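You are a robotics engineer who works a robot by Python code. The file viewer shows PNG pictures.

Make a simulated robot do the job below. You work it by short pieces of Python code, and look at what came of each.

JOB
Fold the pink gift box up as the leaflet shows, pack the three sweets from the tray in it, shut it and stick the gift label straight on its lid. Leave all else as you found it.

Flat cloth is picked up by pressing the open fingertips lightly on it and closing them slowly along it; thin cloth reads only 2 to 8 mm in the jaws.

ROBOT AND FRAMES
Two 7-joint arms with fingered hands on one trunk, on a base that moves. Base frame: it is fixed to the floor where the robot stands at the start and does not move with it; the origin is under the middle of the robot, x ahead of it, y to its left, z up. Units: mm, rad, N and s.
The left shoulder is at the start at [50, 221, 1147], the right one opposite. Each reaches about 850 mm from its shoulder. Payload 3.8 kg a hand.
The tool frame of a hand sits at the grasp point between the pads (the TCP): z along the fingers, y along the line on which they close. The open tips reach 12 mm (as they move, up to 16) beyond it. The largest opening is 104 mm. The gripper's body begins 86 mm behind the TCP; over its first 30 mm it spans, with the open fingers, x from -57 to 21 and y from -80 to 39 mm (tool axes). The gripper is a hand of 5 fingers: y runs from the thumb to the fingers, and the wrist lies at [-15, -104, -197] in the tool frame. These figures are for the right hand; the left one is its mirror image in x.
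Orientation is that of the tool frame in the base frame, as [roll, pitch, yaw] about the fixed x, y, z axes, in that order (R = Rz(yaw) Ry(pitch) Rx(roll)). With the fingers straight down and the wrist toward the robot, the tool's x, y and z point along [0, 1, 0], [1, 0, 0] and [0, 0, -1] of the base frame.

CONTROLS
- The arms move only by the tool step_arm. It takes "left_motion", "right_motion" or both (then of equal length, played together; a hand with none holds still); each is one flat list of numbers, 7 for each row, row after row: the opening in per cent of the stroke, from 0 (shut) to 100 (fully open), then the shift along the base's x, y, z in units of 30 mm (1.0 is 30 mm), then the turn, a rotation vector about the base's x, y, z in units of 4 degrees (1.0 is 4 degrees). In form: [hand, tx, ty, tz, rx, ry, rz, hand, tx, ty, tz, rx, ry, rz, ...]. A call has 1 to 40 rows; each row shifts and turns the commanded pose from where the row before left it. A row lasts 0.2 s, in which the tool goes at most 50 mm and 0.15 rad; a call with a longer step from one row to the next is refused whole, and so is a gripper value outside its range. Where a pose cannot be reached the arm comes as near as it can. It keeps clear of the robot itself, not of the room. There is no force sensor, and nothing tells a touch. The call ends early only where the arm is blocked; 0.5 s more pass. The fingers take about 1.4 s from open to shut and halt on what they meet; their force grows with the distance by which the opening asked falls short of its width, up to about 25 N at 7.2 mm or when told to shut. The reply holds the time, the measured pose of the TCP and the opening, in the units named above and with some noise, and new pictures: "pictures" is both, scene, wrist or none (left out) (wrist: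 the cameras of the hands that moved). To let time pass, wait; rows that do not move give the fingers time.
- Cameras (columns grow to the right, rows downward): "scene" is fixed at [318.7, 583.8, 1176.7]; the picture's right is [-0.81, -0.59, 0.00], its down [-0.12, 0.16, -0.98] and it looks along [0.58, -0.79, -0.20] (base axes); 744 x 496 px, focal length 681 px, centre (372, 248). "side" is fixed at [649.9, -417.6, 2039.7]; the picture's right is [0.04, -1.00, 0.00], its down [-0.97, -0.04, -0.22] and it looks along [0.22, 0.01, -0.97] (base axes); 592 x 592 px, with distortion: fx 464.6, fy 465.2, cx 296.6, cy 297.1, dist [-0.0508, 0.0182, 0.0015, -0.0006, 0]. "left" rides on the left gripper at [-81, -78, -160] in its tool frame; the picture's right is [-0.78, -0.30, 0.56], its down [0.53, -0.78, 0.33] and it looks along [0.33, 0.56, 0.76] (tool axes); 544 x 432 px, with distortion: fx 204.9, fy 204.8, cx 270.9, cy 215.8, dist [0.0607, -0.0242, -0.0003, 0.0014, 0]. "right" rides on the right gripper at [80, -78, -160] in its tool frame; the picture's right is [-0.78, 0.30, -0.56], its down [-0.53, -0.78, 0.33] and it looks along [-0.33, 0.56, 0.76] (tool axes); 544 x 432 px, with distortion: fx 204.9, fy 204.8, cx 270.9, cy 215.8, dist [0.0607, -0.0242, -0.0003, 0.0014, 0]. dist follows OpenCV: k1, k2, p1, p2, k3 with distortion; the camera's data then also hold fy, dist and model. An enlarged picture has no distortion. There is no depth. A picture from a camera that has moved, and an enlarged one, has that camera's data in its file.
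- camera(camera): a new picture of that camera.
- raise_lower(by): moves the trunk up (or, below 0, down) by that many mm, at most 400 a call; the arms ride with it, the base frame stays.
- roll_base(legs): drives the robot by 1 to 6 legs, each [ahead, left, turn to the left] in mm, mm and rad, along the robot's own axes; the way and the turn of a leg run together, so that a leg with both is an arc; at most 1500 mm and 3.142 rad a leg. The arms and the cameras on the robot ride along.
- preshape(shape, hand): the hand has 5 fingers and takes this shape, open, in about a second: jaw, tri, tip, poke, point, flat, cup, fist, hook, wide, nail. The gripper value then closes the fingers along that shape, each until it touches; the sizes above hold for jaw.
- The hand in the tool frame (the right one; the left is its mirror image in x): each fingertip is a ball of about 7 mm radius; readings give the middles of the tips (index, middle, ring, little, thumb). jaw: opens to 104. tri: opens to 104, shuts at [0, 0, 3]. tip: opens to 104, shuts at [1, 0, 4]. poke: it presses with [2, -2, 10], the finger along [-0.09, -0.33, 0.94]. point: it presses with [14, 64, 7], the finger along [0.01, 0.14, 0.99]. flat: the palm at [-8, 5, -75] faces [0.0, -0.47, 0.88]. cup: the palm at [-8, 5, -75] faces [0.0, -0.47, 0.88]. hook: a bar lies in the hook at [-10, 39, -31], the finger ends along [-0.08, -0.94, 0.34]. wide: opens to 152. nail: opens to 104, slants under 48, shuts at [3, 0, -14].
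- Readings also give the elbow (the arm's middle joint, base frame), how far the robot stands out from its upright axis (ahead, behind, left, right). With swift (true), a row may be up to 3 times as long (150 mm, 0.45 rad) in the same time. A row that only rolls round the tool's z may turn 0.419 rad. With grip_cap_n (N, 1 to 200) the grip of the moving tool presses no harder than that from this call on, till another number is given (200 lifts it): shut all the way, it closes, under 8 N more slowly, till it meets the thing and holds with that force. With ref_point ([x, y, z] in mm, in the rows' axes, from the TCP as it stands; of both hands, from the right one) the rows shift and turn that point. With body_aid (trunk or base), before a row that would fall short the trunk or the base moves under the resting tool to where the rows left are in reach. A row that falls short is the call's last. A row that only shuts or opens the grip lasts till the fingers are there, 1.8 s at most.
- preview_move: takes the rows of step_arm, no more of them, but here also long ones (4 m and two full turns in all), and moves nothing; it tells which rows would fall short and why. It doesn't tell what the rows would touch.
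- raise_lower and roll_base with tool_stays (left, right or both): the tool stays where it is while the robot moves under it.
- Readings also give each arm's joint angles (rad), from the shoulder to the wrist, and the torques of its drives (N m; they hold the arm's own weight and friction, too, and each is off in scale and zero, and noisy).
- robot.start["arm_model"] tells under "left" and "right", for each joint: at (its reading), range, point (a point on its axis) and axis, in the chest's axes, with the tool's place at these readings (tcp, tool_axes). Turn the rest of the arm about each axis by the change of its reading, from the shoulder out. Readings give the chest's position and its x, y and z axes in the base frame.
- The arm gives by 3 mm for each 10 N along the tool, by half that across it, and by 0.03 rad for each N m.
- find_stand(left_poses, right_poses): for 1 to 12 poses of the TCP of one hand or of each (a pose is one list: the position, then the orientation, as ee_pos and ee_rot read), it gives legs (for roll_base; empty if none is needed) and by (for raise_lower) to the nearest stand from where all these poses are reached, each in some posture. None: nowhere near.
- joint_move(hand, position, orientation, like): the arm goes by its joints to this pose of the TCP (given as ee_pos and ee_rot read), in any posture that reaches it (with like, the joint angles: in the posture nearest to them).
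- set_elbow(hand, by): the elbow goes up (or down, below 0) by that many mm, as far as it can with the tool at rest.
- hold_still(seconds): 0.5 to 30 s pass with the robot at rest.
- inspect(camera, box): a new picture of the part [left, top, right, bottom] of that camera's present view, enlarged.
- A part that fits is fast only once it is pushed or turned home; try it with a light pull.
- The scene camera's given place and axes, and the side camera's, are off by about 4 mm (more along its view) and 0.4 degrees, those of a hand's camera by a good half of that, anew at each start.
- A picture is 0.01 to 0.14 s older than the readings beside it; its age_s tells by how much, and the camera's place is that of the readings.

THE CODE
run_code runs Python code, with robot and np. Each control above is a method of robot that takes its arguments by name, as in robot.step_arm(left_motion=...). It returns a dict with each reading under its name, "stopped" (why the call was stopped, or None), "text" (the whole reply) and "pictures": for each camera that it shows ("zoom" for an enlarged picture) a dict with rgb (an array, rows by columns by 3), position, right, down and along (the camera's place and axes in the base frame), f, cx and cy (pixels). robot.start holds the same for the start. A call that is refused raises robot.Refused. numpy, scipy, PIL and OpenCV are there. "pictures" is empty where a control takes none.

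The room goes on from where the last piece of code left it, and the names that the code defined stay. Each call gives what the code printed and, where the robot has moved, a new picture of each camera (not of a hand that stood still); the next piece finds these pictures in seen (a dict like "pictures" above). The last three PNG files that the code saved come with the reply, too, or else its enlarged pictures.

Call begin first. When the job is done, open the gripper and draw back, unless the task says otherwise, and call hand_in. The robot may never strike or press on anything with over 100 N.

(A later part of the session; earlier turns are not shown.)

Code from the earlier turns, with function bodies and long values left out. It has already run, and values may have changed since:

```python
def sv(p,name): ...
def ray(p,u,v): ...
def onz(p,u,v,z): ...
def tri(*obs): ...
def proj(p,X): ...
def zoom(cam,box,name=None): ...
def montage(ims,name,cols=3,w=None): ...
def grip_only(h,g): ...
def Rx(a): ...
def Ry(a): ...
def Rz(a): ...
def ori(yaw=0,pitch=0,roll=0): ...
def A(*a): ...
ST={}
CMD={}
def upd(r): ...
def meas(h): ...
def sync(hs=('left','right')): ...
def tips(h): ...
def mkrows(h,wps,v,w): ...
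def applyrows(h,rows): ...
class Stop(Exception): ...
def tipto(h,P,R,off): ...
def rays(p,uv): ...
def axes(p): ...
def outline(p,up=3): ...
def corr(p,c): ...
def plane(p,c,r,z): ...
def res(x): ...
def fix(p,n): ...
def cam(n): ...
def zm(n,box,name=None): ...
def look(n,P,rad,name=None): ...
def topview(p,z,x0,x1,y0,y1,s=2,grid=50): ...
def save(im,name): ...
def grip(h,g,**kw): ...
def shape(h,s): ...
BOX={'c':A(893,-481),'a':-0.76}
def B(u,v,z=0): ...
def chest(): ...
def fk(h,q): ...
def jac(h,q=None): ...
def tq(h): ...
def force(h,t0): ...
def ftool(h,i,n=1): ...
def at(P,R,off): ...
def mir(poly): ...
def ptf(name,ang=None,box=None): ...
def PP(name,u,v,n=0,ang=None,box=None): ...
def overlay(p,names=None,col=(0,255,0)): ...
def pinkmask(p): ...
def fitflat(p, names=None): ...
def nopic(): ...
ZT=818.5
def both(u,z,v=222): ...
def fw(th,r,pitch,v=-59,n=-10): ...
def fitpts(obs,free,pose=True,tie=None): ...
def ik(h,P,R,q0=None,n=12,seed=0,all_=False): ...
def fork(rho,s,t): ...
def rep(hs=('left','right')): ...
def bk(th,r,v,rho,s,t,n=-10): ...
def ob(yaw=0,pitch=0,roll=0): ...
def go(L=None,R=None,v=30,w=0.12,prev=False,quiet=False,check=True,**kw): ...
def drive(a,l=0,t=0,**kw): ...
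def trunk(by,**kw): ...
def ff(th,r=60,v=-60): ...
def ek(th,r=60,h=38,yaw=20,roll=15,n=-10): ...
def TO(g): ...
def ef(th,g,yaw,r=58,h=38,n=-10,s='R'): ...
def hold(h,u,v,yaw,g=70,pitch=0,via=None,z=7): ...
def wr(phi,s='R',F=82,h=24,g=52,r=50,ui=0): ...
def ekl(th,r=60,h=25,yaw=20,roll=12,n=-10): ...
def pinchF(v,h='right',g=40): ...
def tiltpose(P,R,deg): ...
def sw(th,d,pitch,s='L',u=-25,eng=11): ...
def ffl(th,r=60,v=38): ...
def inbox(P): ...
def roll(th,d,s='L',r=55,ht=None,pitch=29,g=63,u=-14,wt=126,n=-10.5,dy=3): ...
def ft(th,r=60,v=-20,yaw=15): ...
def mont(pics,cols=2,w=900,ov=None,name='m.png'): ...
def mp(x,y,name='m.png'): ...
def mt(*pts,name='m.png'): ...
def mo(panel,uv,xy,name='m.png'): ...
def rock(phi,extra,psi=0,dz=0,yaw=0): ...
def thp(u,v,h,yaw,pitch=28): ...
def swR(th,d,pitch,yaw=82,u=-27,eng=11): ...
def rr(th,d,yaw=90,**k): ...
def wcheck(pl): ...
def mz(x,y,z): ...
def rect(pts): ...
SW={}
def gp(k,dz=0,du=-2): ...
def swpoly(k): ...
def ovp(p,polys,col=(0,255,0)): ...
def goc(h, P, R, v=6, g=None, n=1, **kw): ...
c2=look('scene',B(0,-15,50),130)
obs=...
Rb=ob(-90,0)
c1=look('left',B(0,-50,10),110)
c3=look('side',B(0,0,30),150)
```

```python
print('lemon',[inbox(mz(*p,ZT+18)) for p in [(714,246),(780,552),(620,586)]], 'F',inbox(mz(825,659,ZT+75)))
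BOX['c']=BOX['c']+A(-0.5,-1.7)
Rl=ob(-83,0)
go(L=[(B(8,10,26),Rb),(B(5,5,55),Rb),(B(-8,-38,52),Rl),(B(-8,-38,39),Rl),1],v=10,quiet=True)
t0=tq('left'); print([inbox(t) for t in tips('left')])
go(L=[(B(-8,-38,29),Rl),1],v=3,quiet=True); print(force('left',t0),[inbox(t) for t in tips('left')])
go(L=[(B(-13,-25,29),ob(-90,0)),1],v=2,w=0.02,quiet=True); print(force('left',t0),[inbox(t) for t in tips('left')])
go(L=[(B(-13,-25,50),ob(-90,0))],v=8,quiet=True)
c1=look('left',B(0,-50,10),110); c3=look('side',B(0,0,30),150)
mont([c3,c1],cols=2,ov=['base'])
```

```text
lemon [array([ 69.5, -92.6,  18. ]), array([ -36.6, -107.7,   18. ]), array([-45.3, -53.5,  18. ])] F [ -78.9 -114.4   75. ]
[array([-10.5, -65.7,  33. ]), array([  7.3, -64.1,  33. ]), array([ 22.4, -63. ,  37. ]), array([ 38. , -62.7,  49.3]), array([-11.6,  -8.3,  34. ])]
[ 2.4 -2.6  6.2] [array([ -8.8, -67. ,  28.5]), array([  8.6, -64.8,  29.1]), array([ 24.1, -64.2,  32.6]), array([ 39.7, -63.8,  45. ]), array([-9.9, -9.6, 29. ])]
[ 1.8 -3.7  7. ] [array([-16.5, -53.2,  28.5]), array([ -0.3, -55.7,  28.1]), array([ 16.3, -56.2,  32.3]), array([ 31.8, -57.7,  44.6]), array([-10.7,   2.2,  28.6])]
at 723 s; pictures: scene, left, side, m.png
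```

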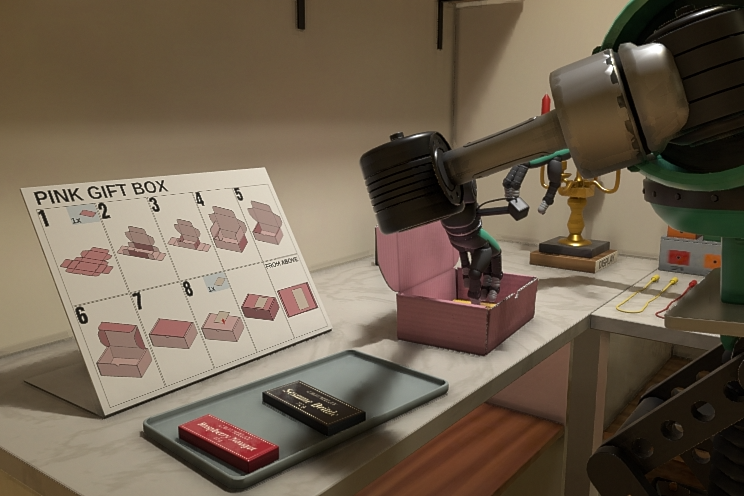

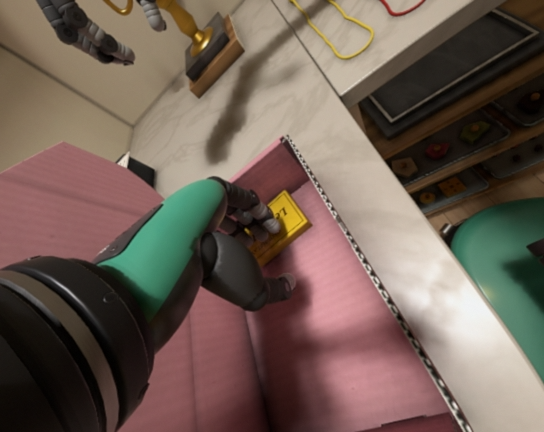

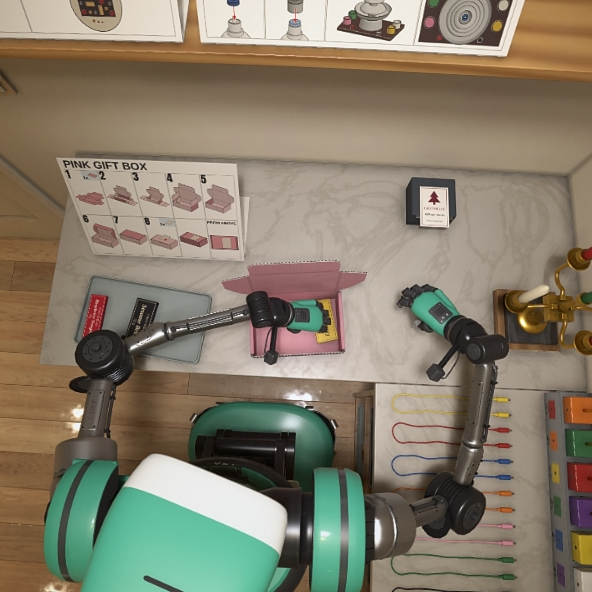

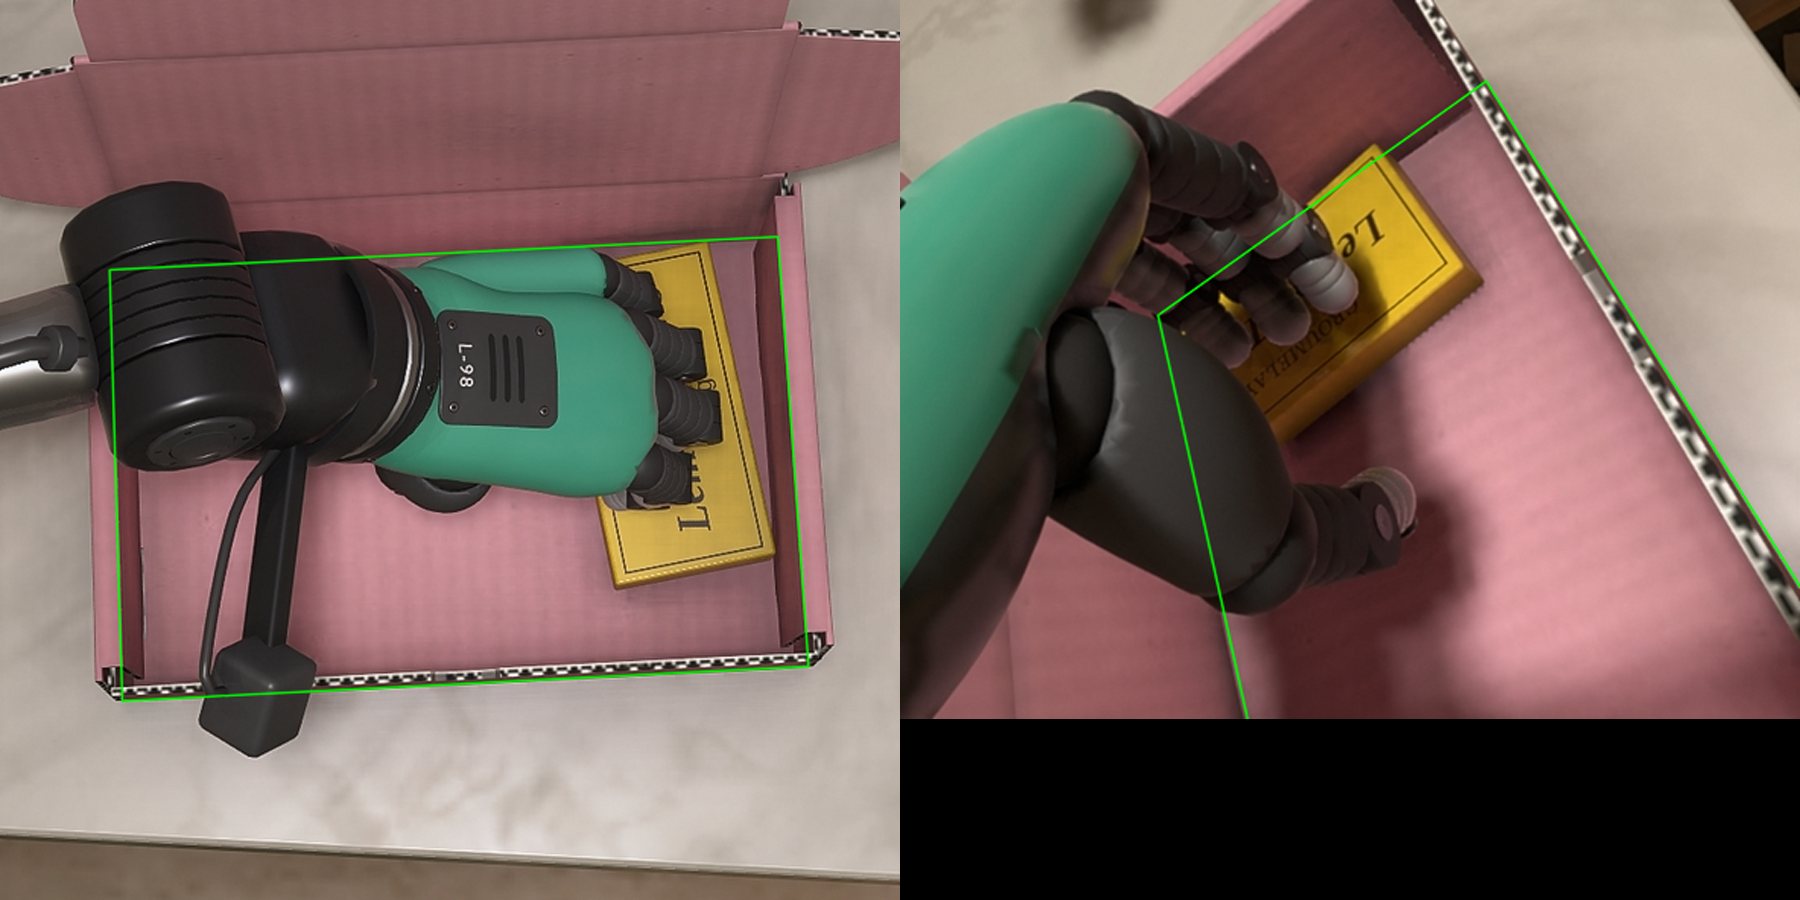

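```python
BOX['c']=BOX['c']+A(0.8,1.9)
go(L=[(B(-20,10,150),ob(-90,0))],v=20,quiet=True)
grip('left',100); shape('left','poke')
print(ST['left_fingertips'],ST['left_gripper_width'])
c1=look('right',meas('left')[0]+A(0,0,50),110); c2=look('scene',meas('left')[0]+A(0,0,50),110); c3=cam('left'); c4=look('side',meas('left')[0]+A(0,0,50),110)
mont([c1,c2,c3,c4],cols=2)
```

```text
[[-1.8, 3.2, 3.7], [8.4, -2.6, -45.7], [24.8, -7.0, -50.9], [37.8, -8.8, -57.0], [-10.8, -1.2, -37.4]] 0.0
at 728 s; pictures: scene, left, side, m.png
```

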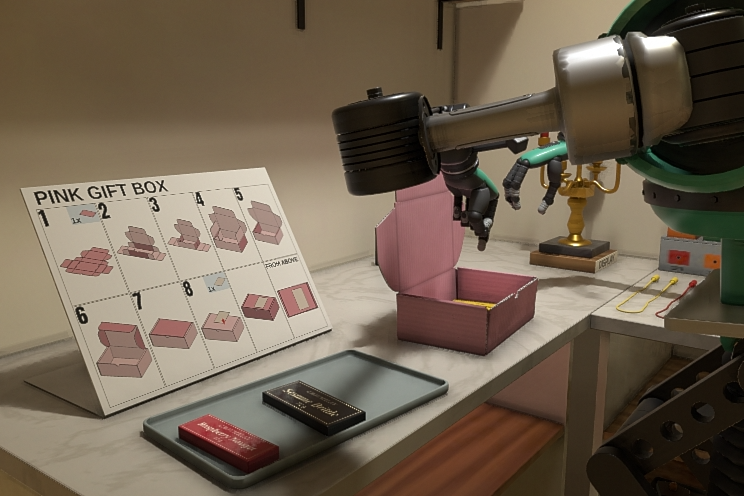

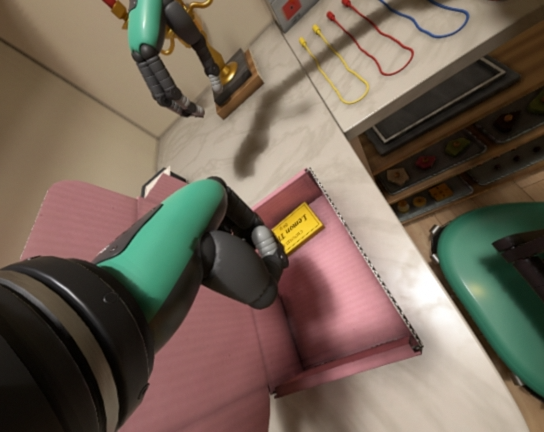

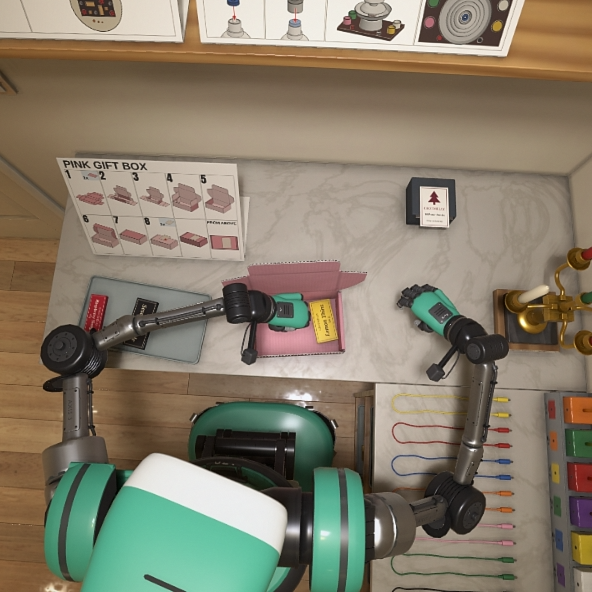

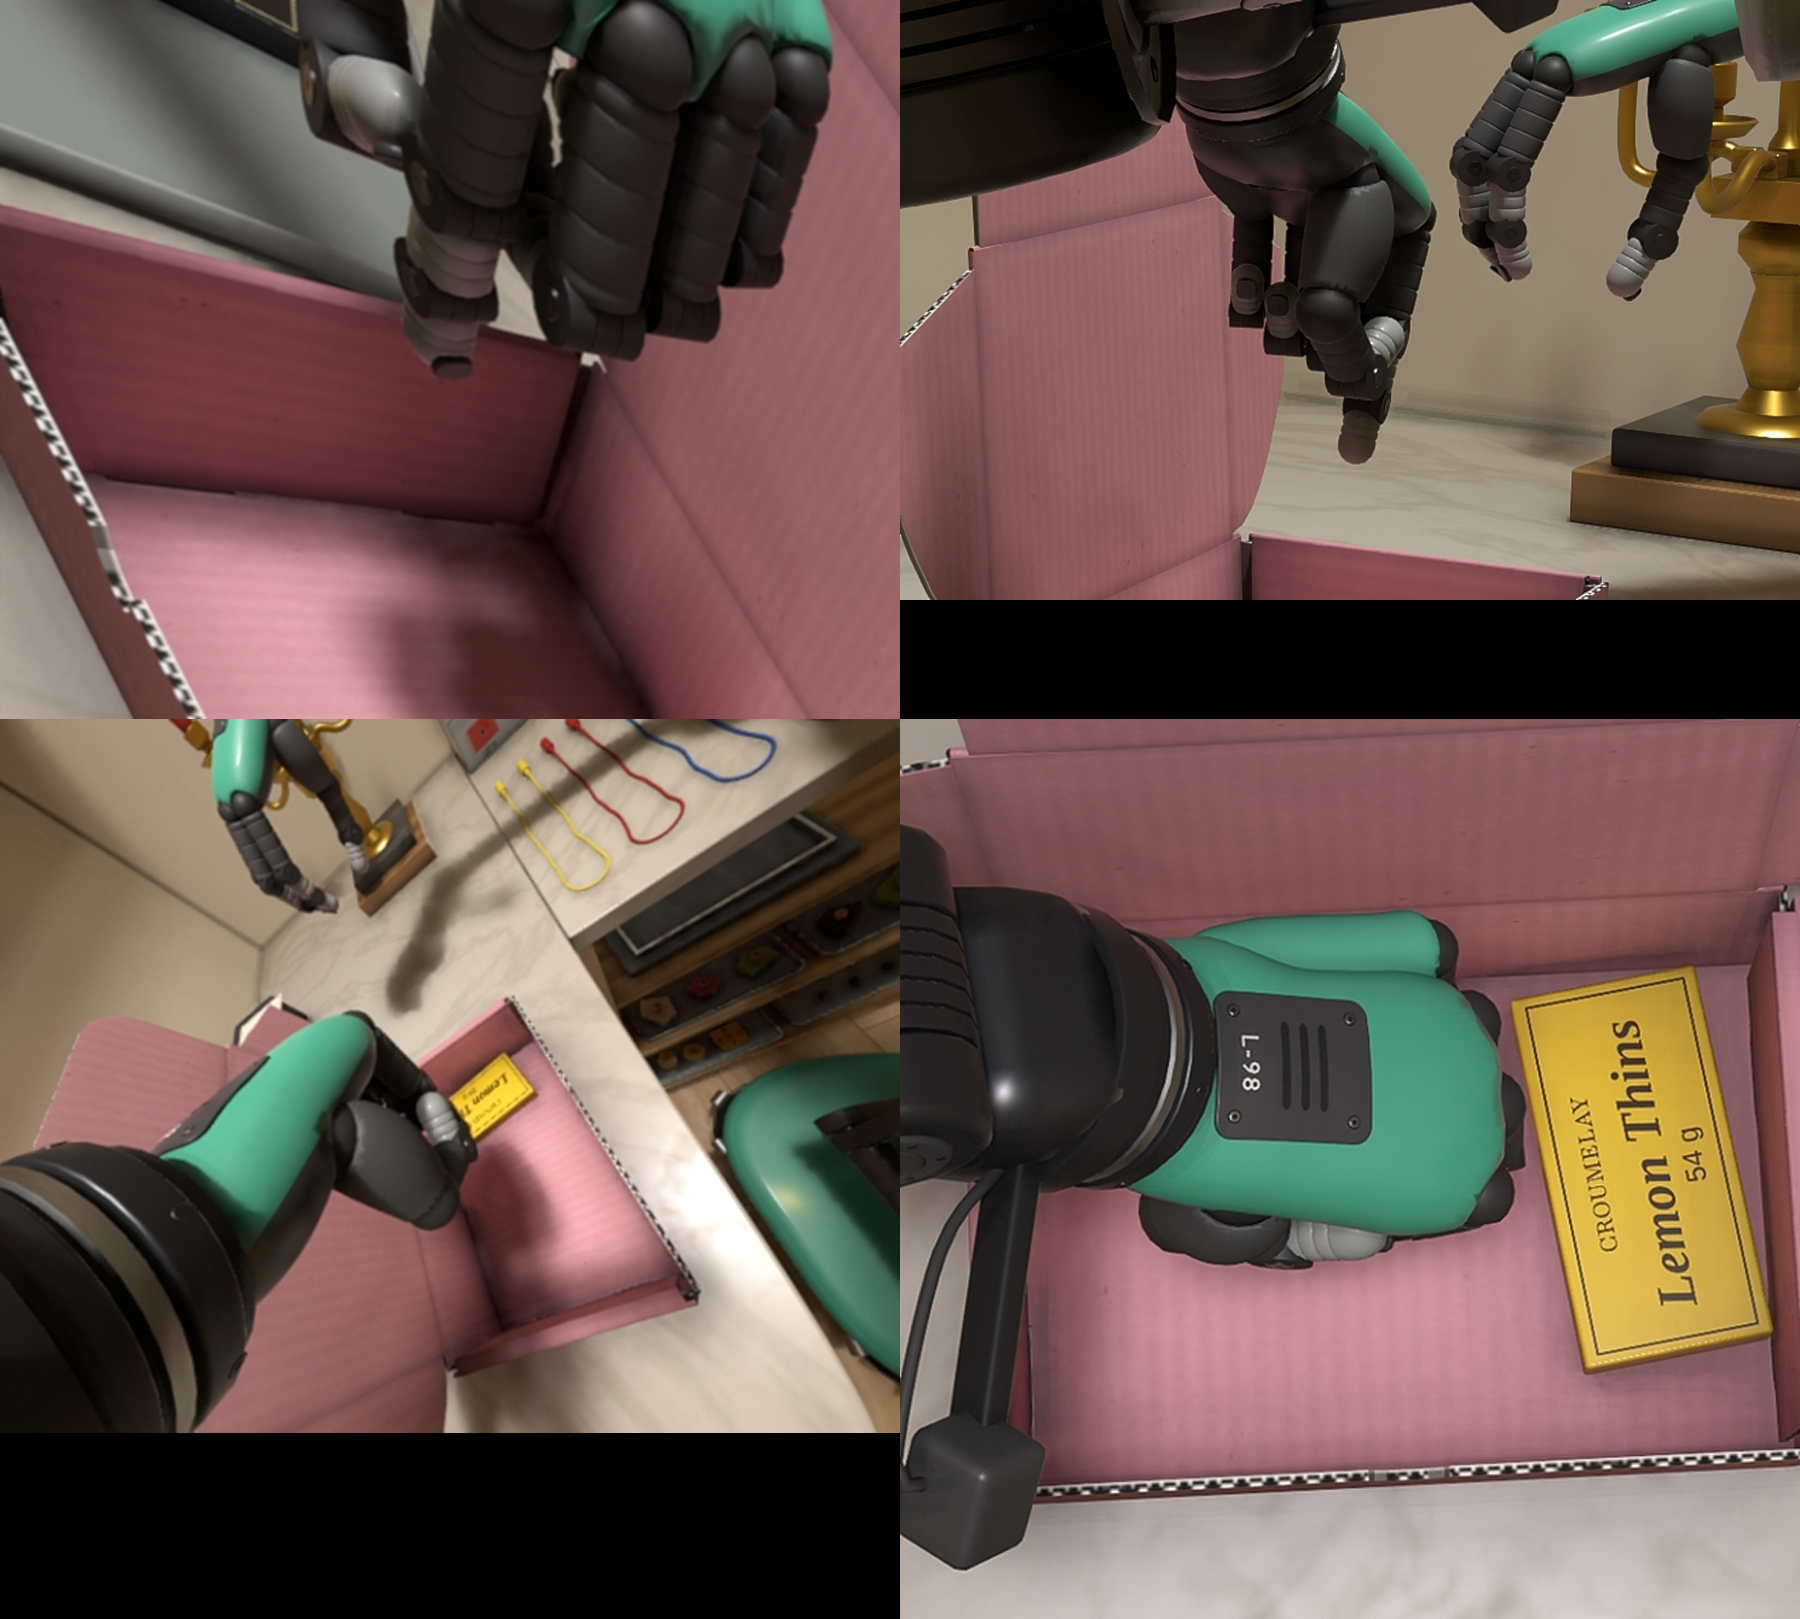

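```python
PKL=A(-1.8,3.2,3.7); Rp=ob(-90,20,-15)
def pk(u,v,h,R=None,off=None):
    R=Rp if R is None else R; return (at(B(u,v,h),R,PKL if off is None else off),R)
go(L=[pk(-52,-66,115),pk(-54,-68,45),1],v=14,quiet=True); print(inbox(tips('left')[0]))
go(L=[pk(-55,-69,17),1],v=6,quiet=True); print(inbox(tips('left')[0]))
c0=look('side',B(0,0,30),150)
go(L=[pk(-48,-67,17),pk(-44,-58,17),pk(-43,-52,17),1],v=2,quiet=True); print(inbox(tips('left')[0]))
go(L=[pk(-50,-52,19),pk(-50,-50,110),pk(-30,60,130)],v=14,quiet=True)
c3=look('side',B(0,0,30),150)
mont([c0,c3],cols=2,ov=['base'])
```

```text
[-52.7 -64.8  44. ]
[-51.9 -65.5  15.2]
[-40.1 -49.   14.8]
at 739 s; pictures: scene, left, side, m.png
```

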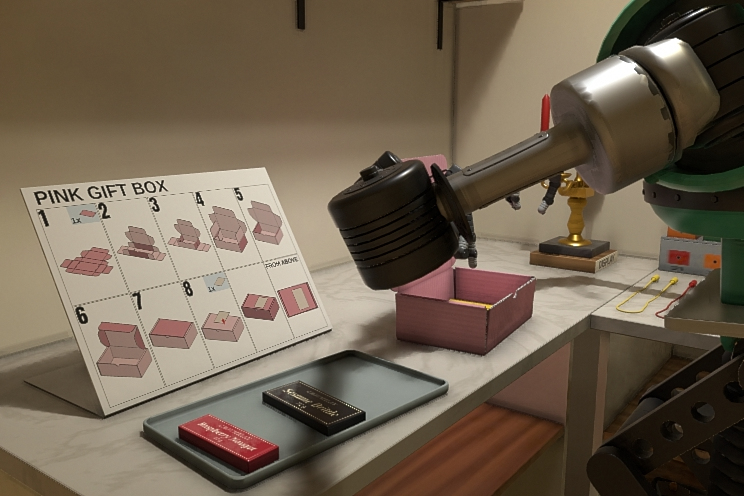

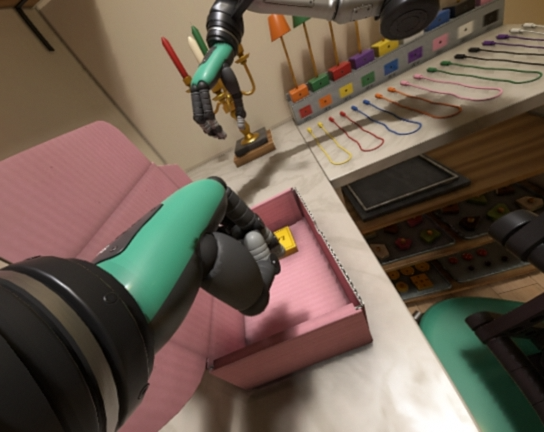

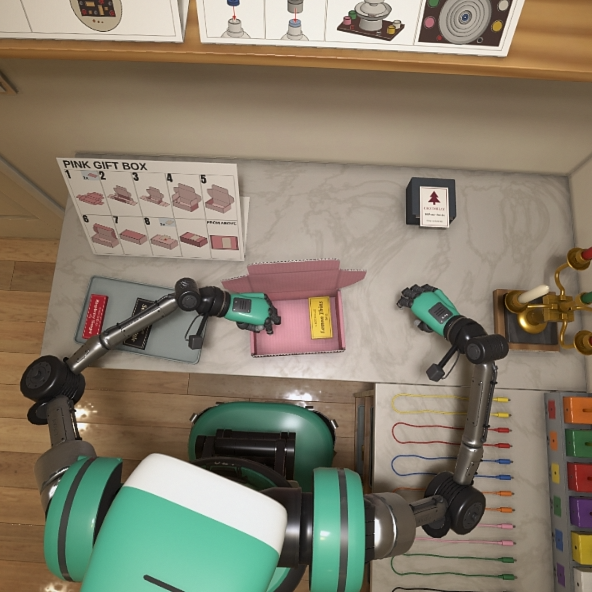

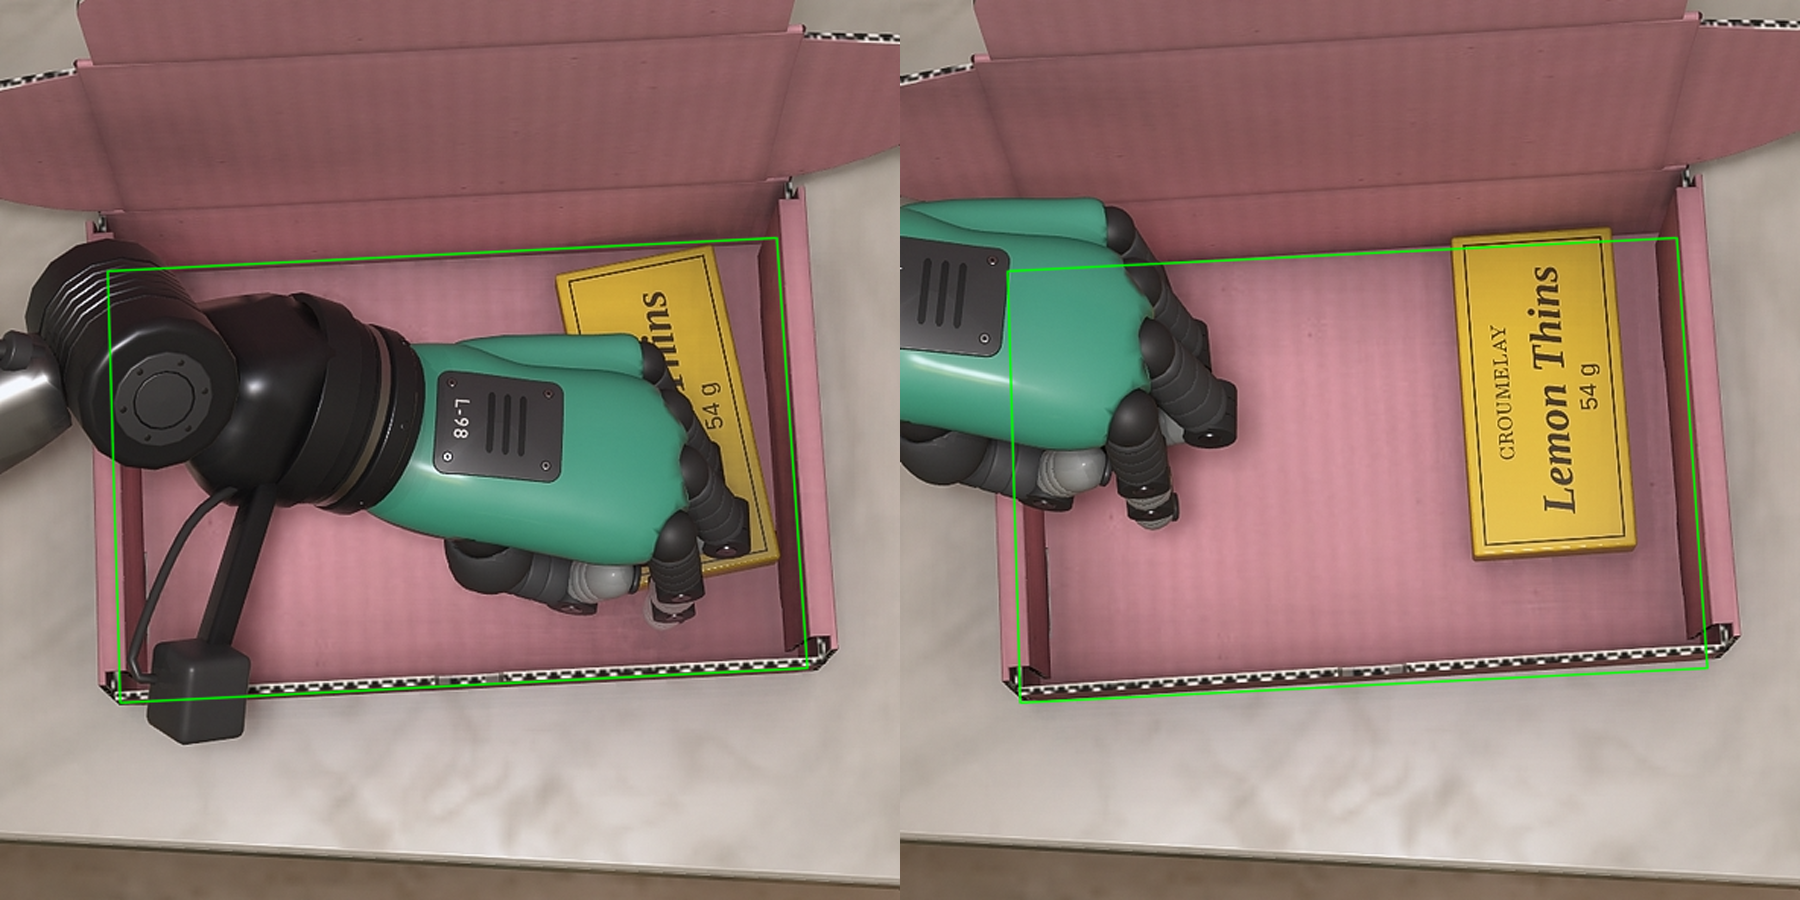

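```python
obs=[mo('F',(-147,113),(1010,692)),mo('F',(-147,-113),(1727,647)),mo('lid',(292.5,104.5),(976,60)),mo('lid',(292.5,-104.5),(1698,16)),mo('K',(147.5,-113),(1688,168))]
fitpts(obs,[])
print('lemon',[inbox(mz(*p,ZT+18)) for p in [(1451,239),(1610,228),(1637,544),(1472,556)]])
go(L=[(B(-30,200,150),ob(-90,0))],v=25,quiet=True)
shape('left','jaw')
P,R=gp('r',du=-8)
go(L=[(P+A(0,-30,120),R,47),(P+A(0,0,60),R),(P+A(0,0,24),R),1],v=20)
c1=look('left',SW['r']['c'],110); c2=look('scene',SW['r']['c'],90)
mont([ovp(c,[swpoly(k) for k in 'sr']) for c in (c1,c2)])
print(tips('left'),P)
```

```text
box [ 846.2 -408.5] 5.6 {} res [1.8 0.4 0.6 0.6 0.7]
lemon [array([ 72.3, -36.5,  18. ]), array([ 72.9, -91. ,  18. ]), array([-36.2, -91.9,  18. ]), array([-36.9, -36.4,  18. ])]
L [842.  128.6 860.1] err [ 1.3  0.2 -2.4] [-0.2  0.1  0.2] w 48.7 q [1.06, 1.26, -1.24, 1.28, 2.13, -1.4, -1.8] el [ 551.  204. 1148.]
[[833.2  98.8 857. ]
 [850.5  96.8 856.8]
 [866.7  93.9 860.3]
 [881.7  90.8 872.3]
 [844.8 160.  857. ]] [840.7 128.4 838.5]
at 747 s; pictures: scene, left, side, m.png
```

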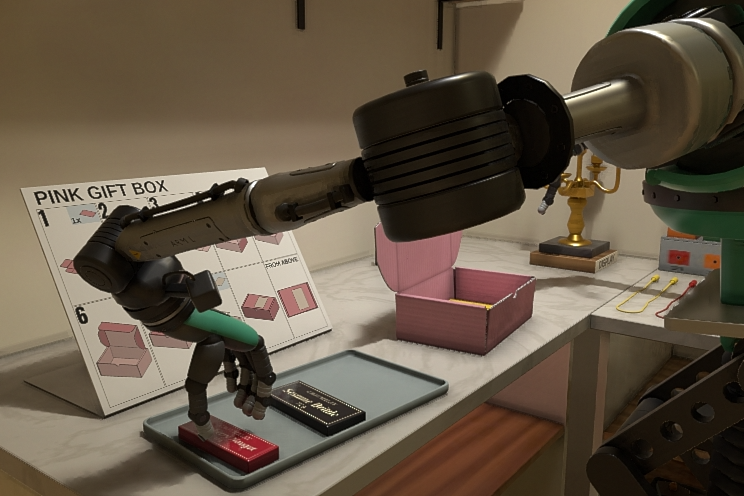

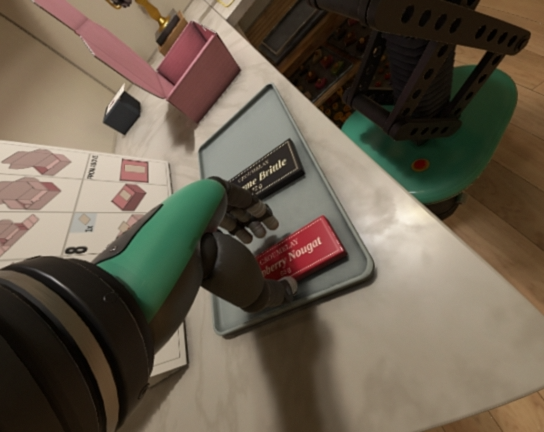

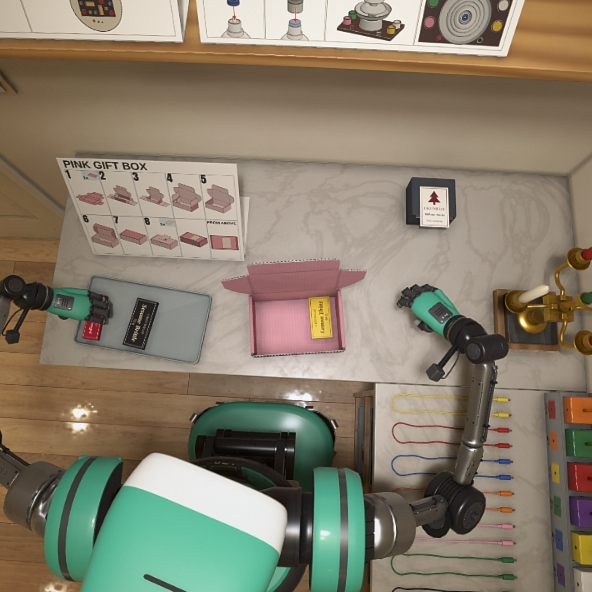

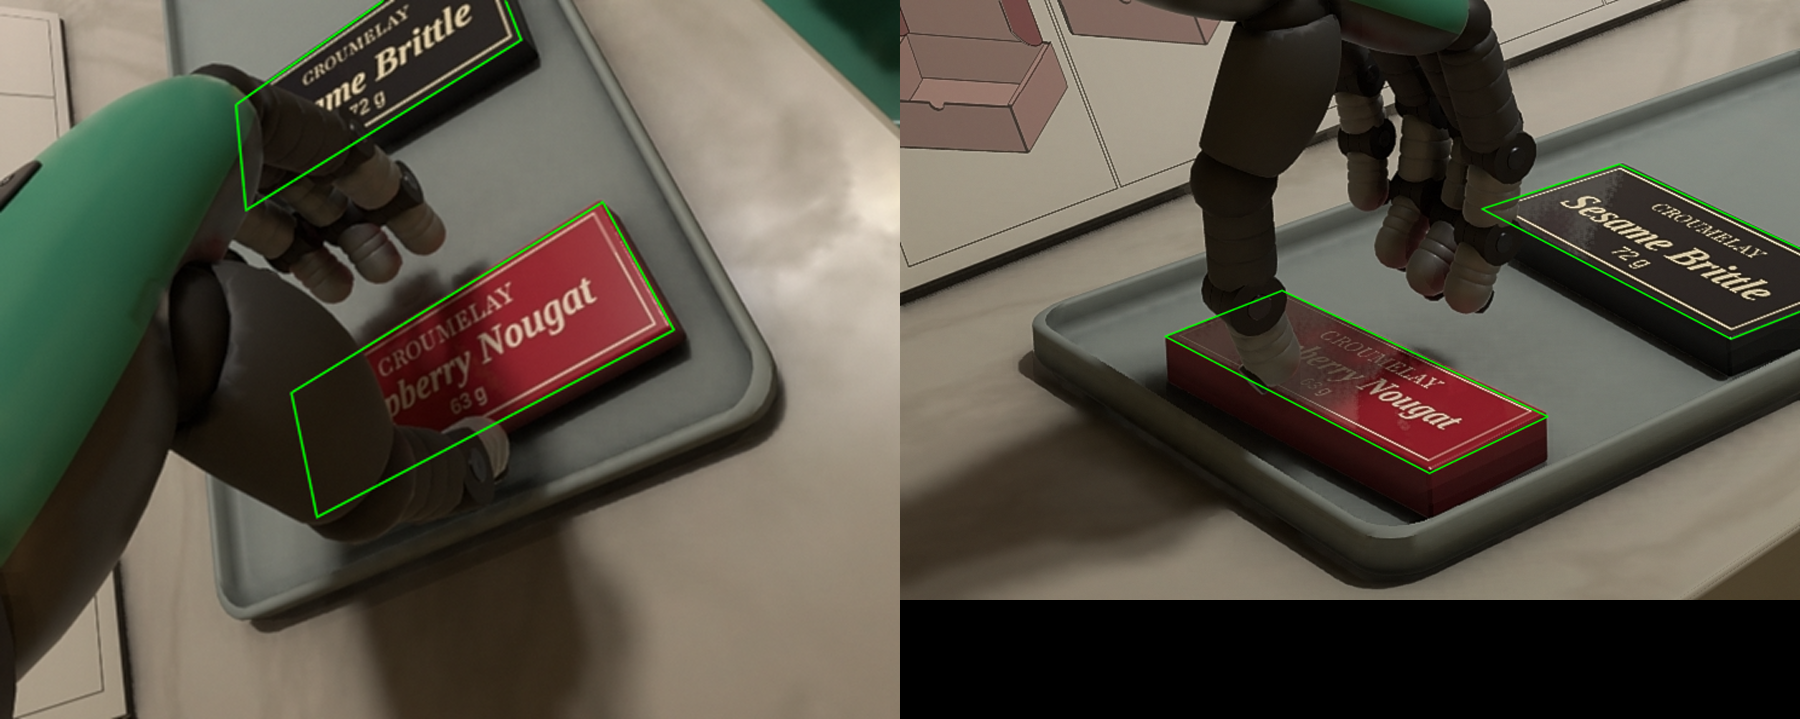

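```python
t0=tq('left'); P2=P+A(0,-2.3,2)
go(L=[(P2+A(0,0,14),R),(P2,R),1],v=4); print(force('left',t0),tips('left'))
print(grip('left',0,grip_cap_n=10)); go(L=[2],quiet=True); print(ST['left_gripper_width'],ST['left_fingertips'])
Pg,Rg=meas('left'); print(Pg)
go(L=[(P2+A(0,0,25),R)],v=6,quiet=True)
go(L=[(P2+A(0,-10,115),R)],v=15)
c1=look('left',meas('left')[0],110); c2=look('scene',meas('left')[0],110); c3=look('side',meas('left')[0],110)
mont([c1,c2,c3],cols=3,w=620)
```

```text
L [840.7 126.1 839.6] err [ 0.  -0.  -0.9] [-0.2  0.   0.2] w 48.9 q [1.02, 1.23, -1.24, 1.25, 2.13, -1.37, -1.83] el [ 554.  199. 1142.]
[ 0.6 -0.3  0.3] [[831.9  96.3 836.5]
 [849.2  94.3 836.3]
 [865.4  91.4 839.8]
 [880.4  88.3 851.9]
 [843.3 159.5 837.1]]
37.8
37.4 [[-6.4, 25.0, 4.5], [10.9, 24.0, 3.8], [26.4, 24.3, -0.2], [43.1, 22.1, -12.2], [-1.7, -27.6, 2.8]]
[840.6 126.1 839.6]
L [841.8 115.4 954.5] err [ 1.1 -0.7 -1. ] [-0.2  0.1  0. ] w 37.6 q [1.15, 1.34, -1.12, 1.43, 2.12, -1.54, -1.61] el [ 536.  212. 1174.]
at 753 s; pictures: scene, left, side, m.png
```

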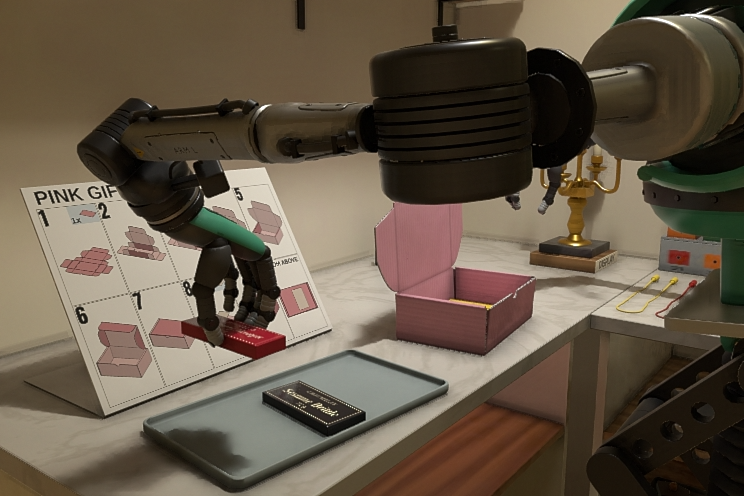

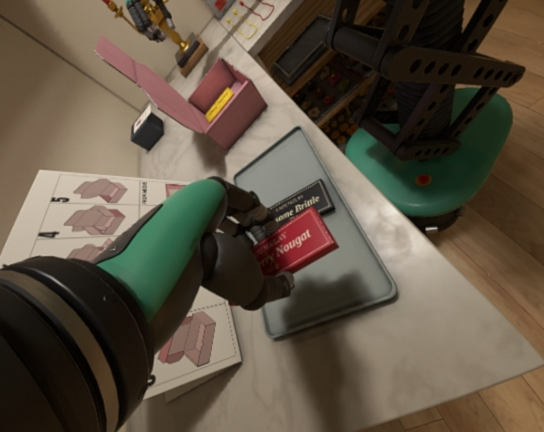

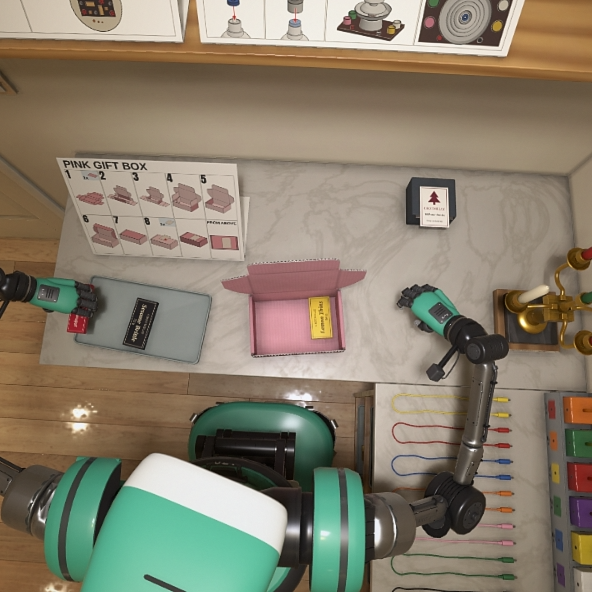

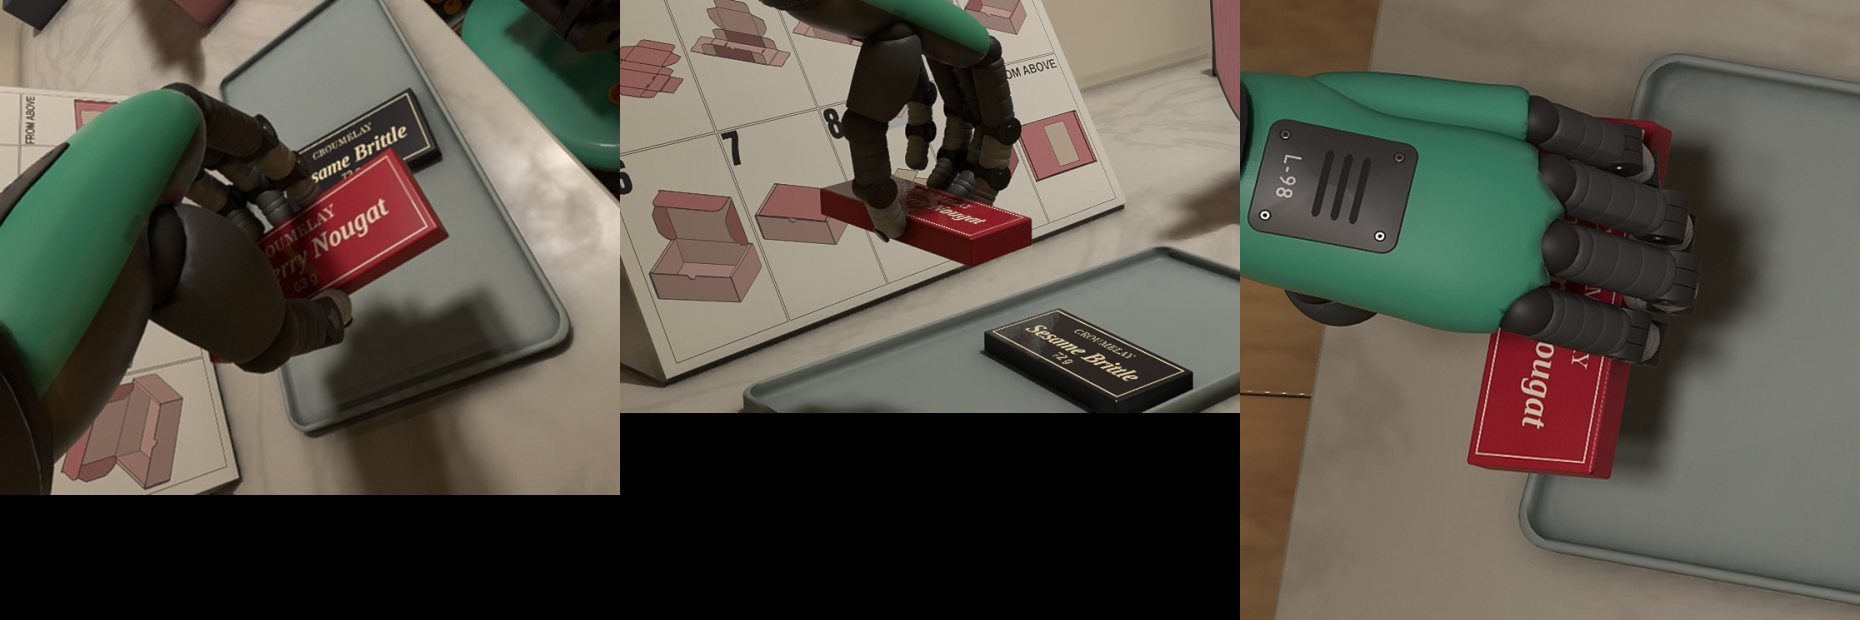

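```python
Rb=ob(-90,0)
go(L=[(B(-22,260,140),Rb),(B(-18,40,135),Rb),(B(-4,38,105),Rb),(B(-4,38,34),Rb),1],v=20)
print(inbox(meas('left')[0]))
c1=cam('left'); c2=look('scene',B(0,60,60),100); c3=look('side',B(0,0,30),150); c4=look('right',B(0,60,50),120)
mont([c1,c3,c2,c4],cols=2)
```

```text
L [ 839.  -371.2  848.8] err [ 0.5 -0.1 -3.7] [-0. -0.  0.] w 36.9 q [1.18, 0.42, -1.46, 1.62, 1.35, -0.89, -0.37] el [ 699.   27. 1081.]
[-3.5 37.8 30.3]
at 760 s; pictures: scene, left, side, m.png
```

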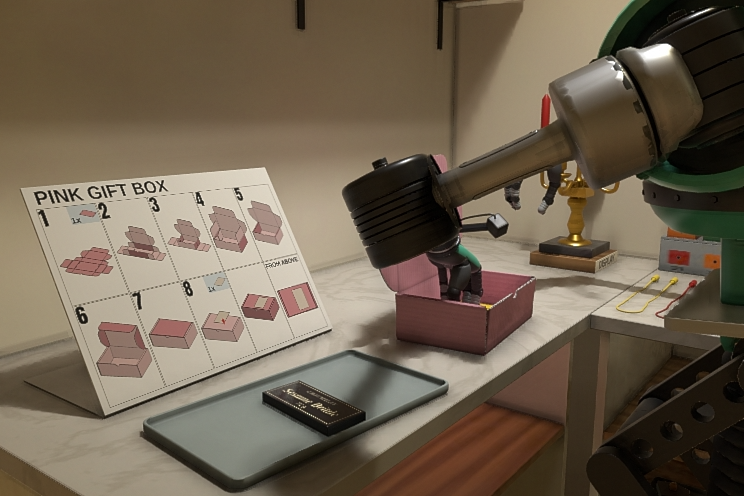

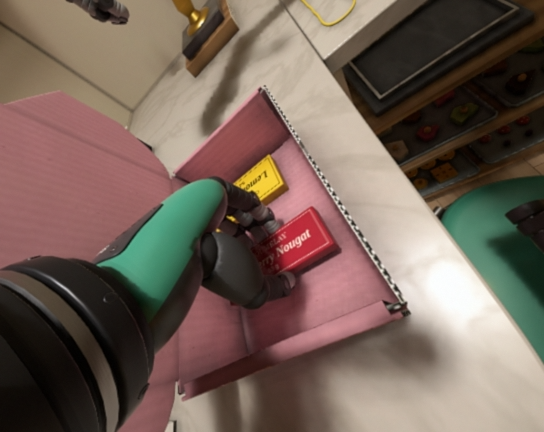

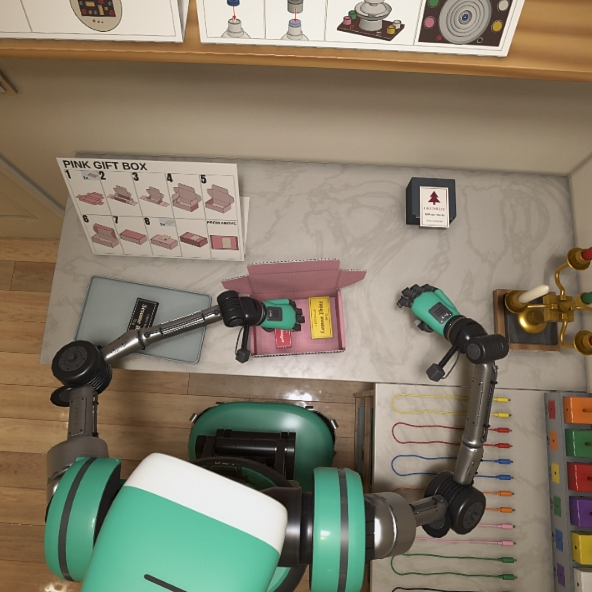

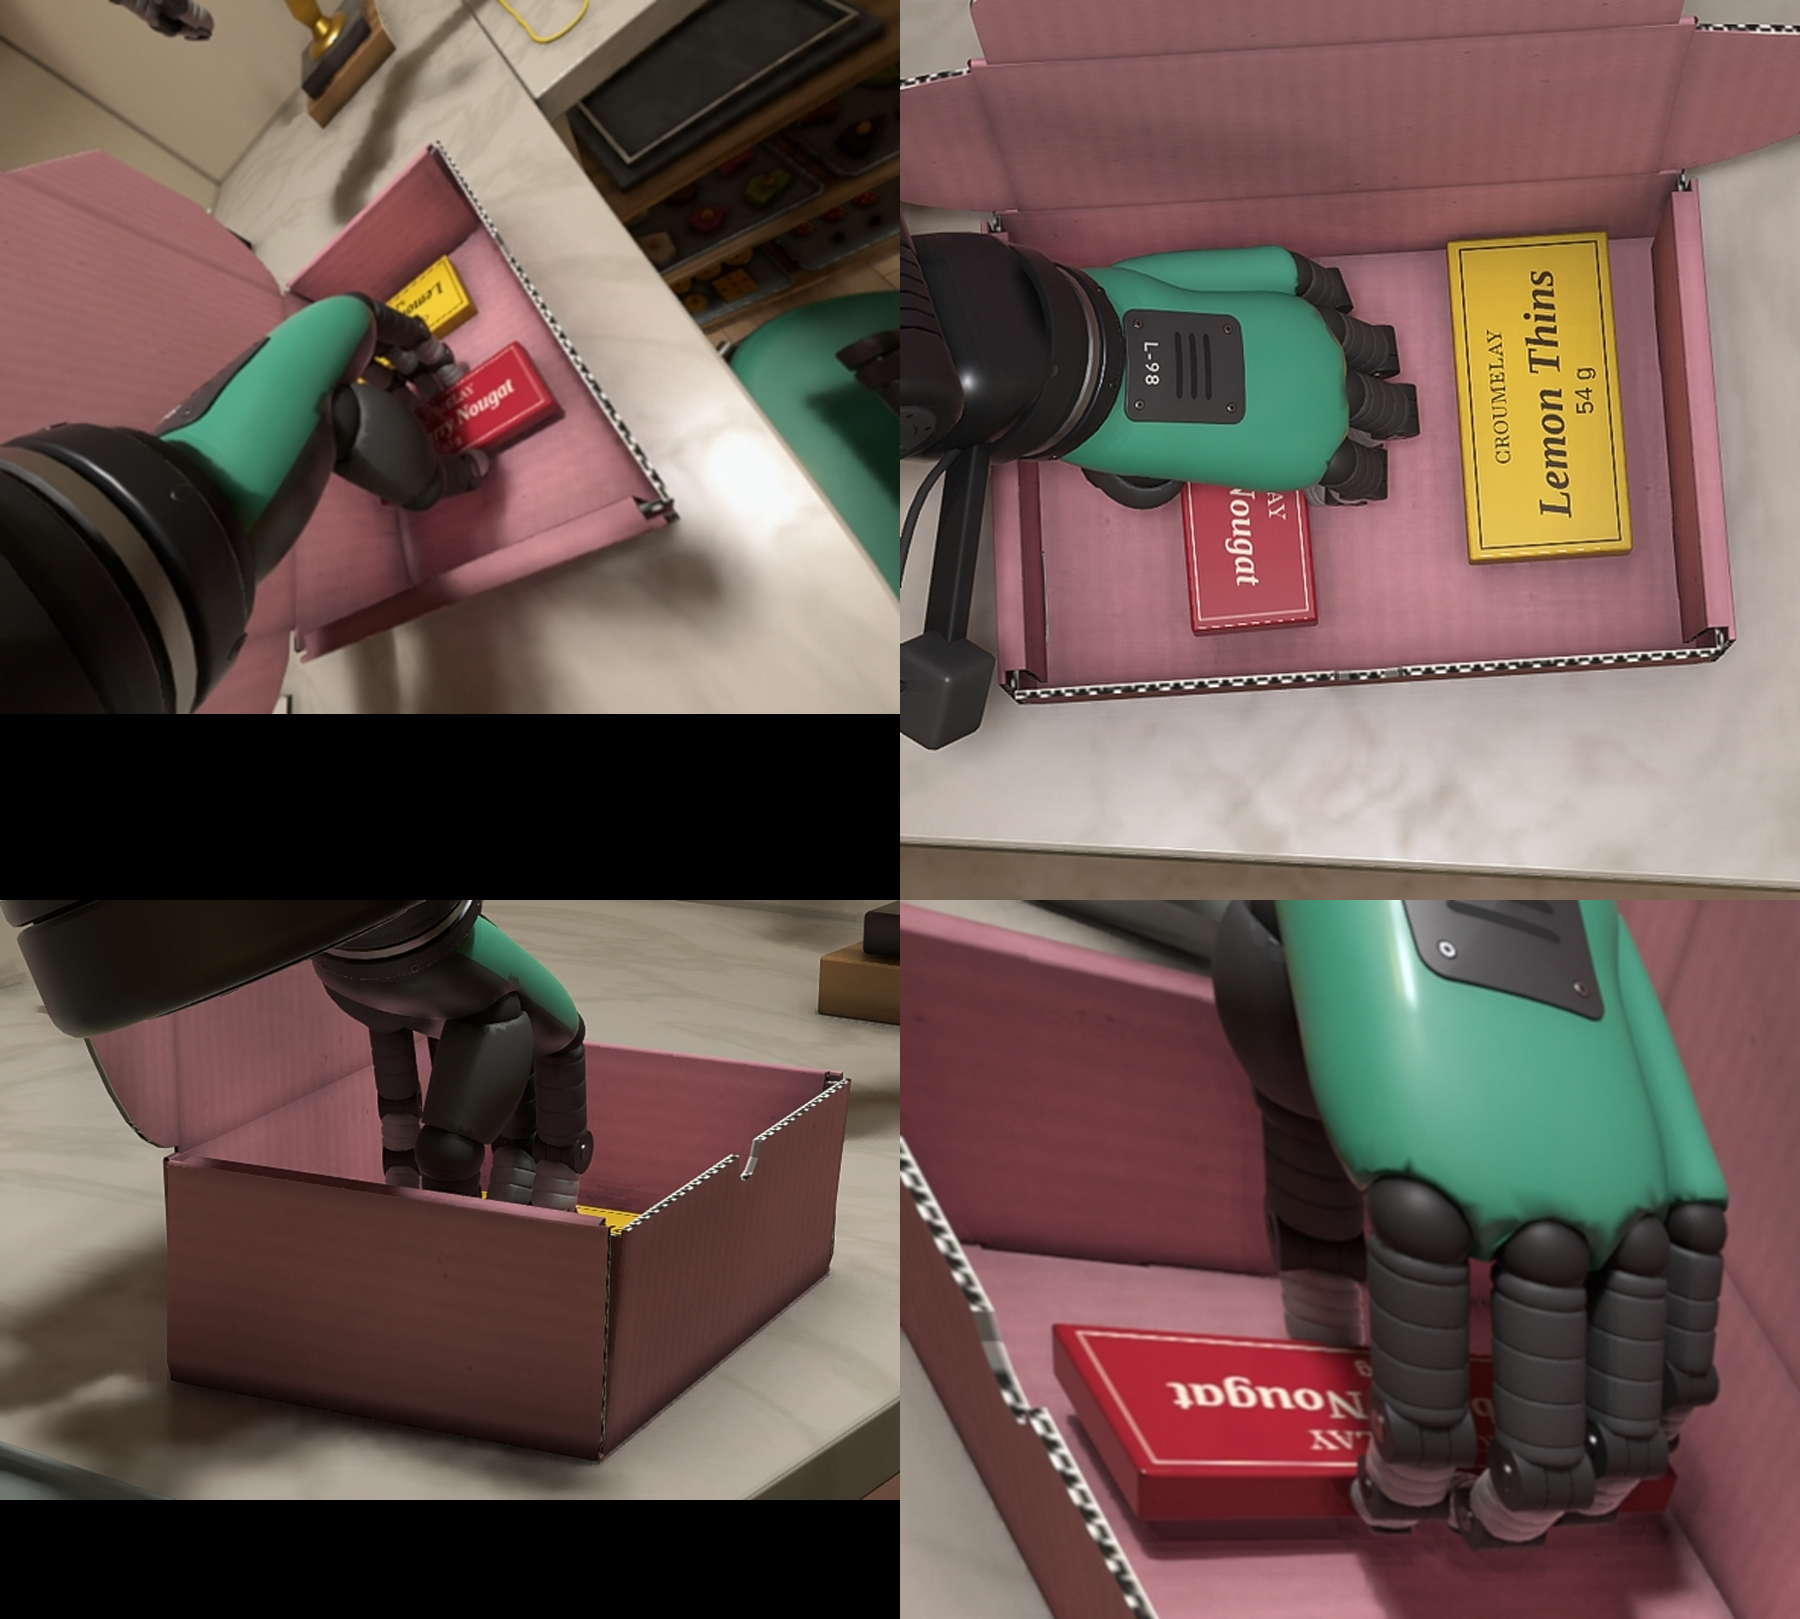

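```python
Rt=ob(-90,-14)
go(L=[(B(-2,45,38),Rt),(B(-1,64,32),Rt),1],v=6,w=0.05)
print(inbox(meas('left')[0]))
c1=cam('left'); c2=look('scene',B(0,80,60),90); c3=look('side',B(0,60,30),100); c4=look('left',B(0,90,50),110)
mont([c4,c3,c2],cols=2)
```

```text
L [ 838.5 -343.9  849.2] err [-0.5  1.  -1.3] [-0.1 -0.2 -0. ] w 36.9 q [1.27, 0.36, -1.51, 1.58, 1.31, -1.1, -0.28] el [ 711.    8. 1101.]
[-1.4 65.1 30.7]
at 762 s; pictures: scene, left, side, m.png
```

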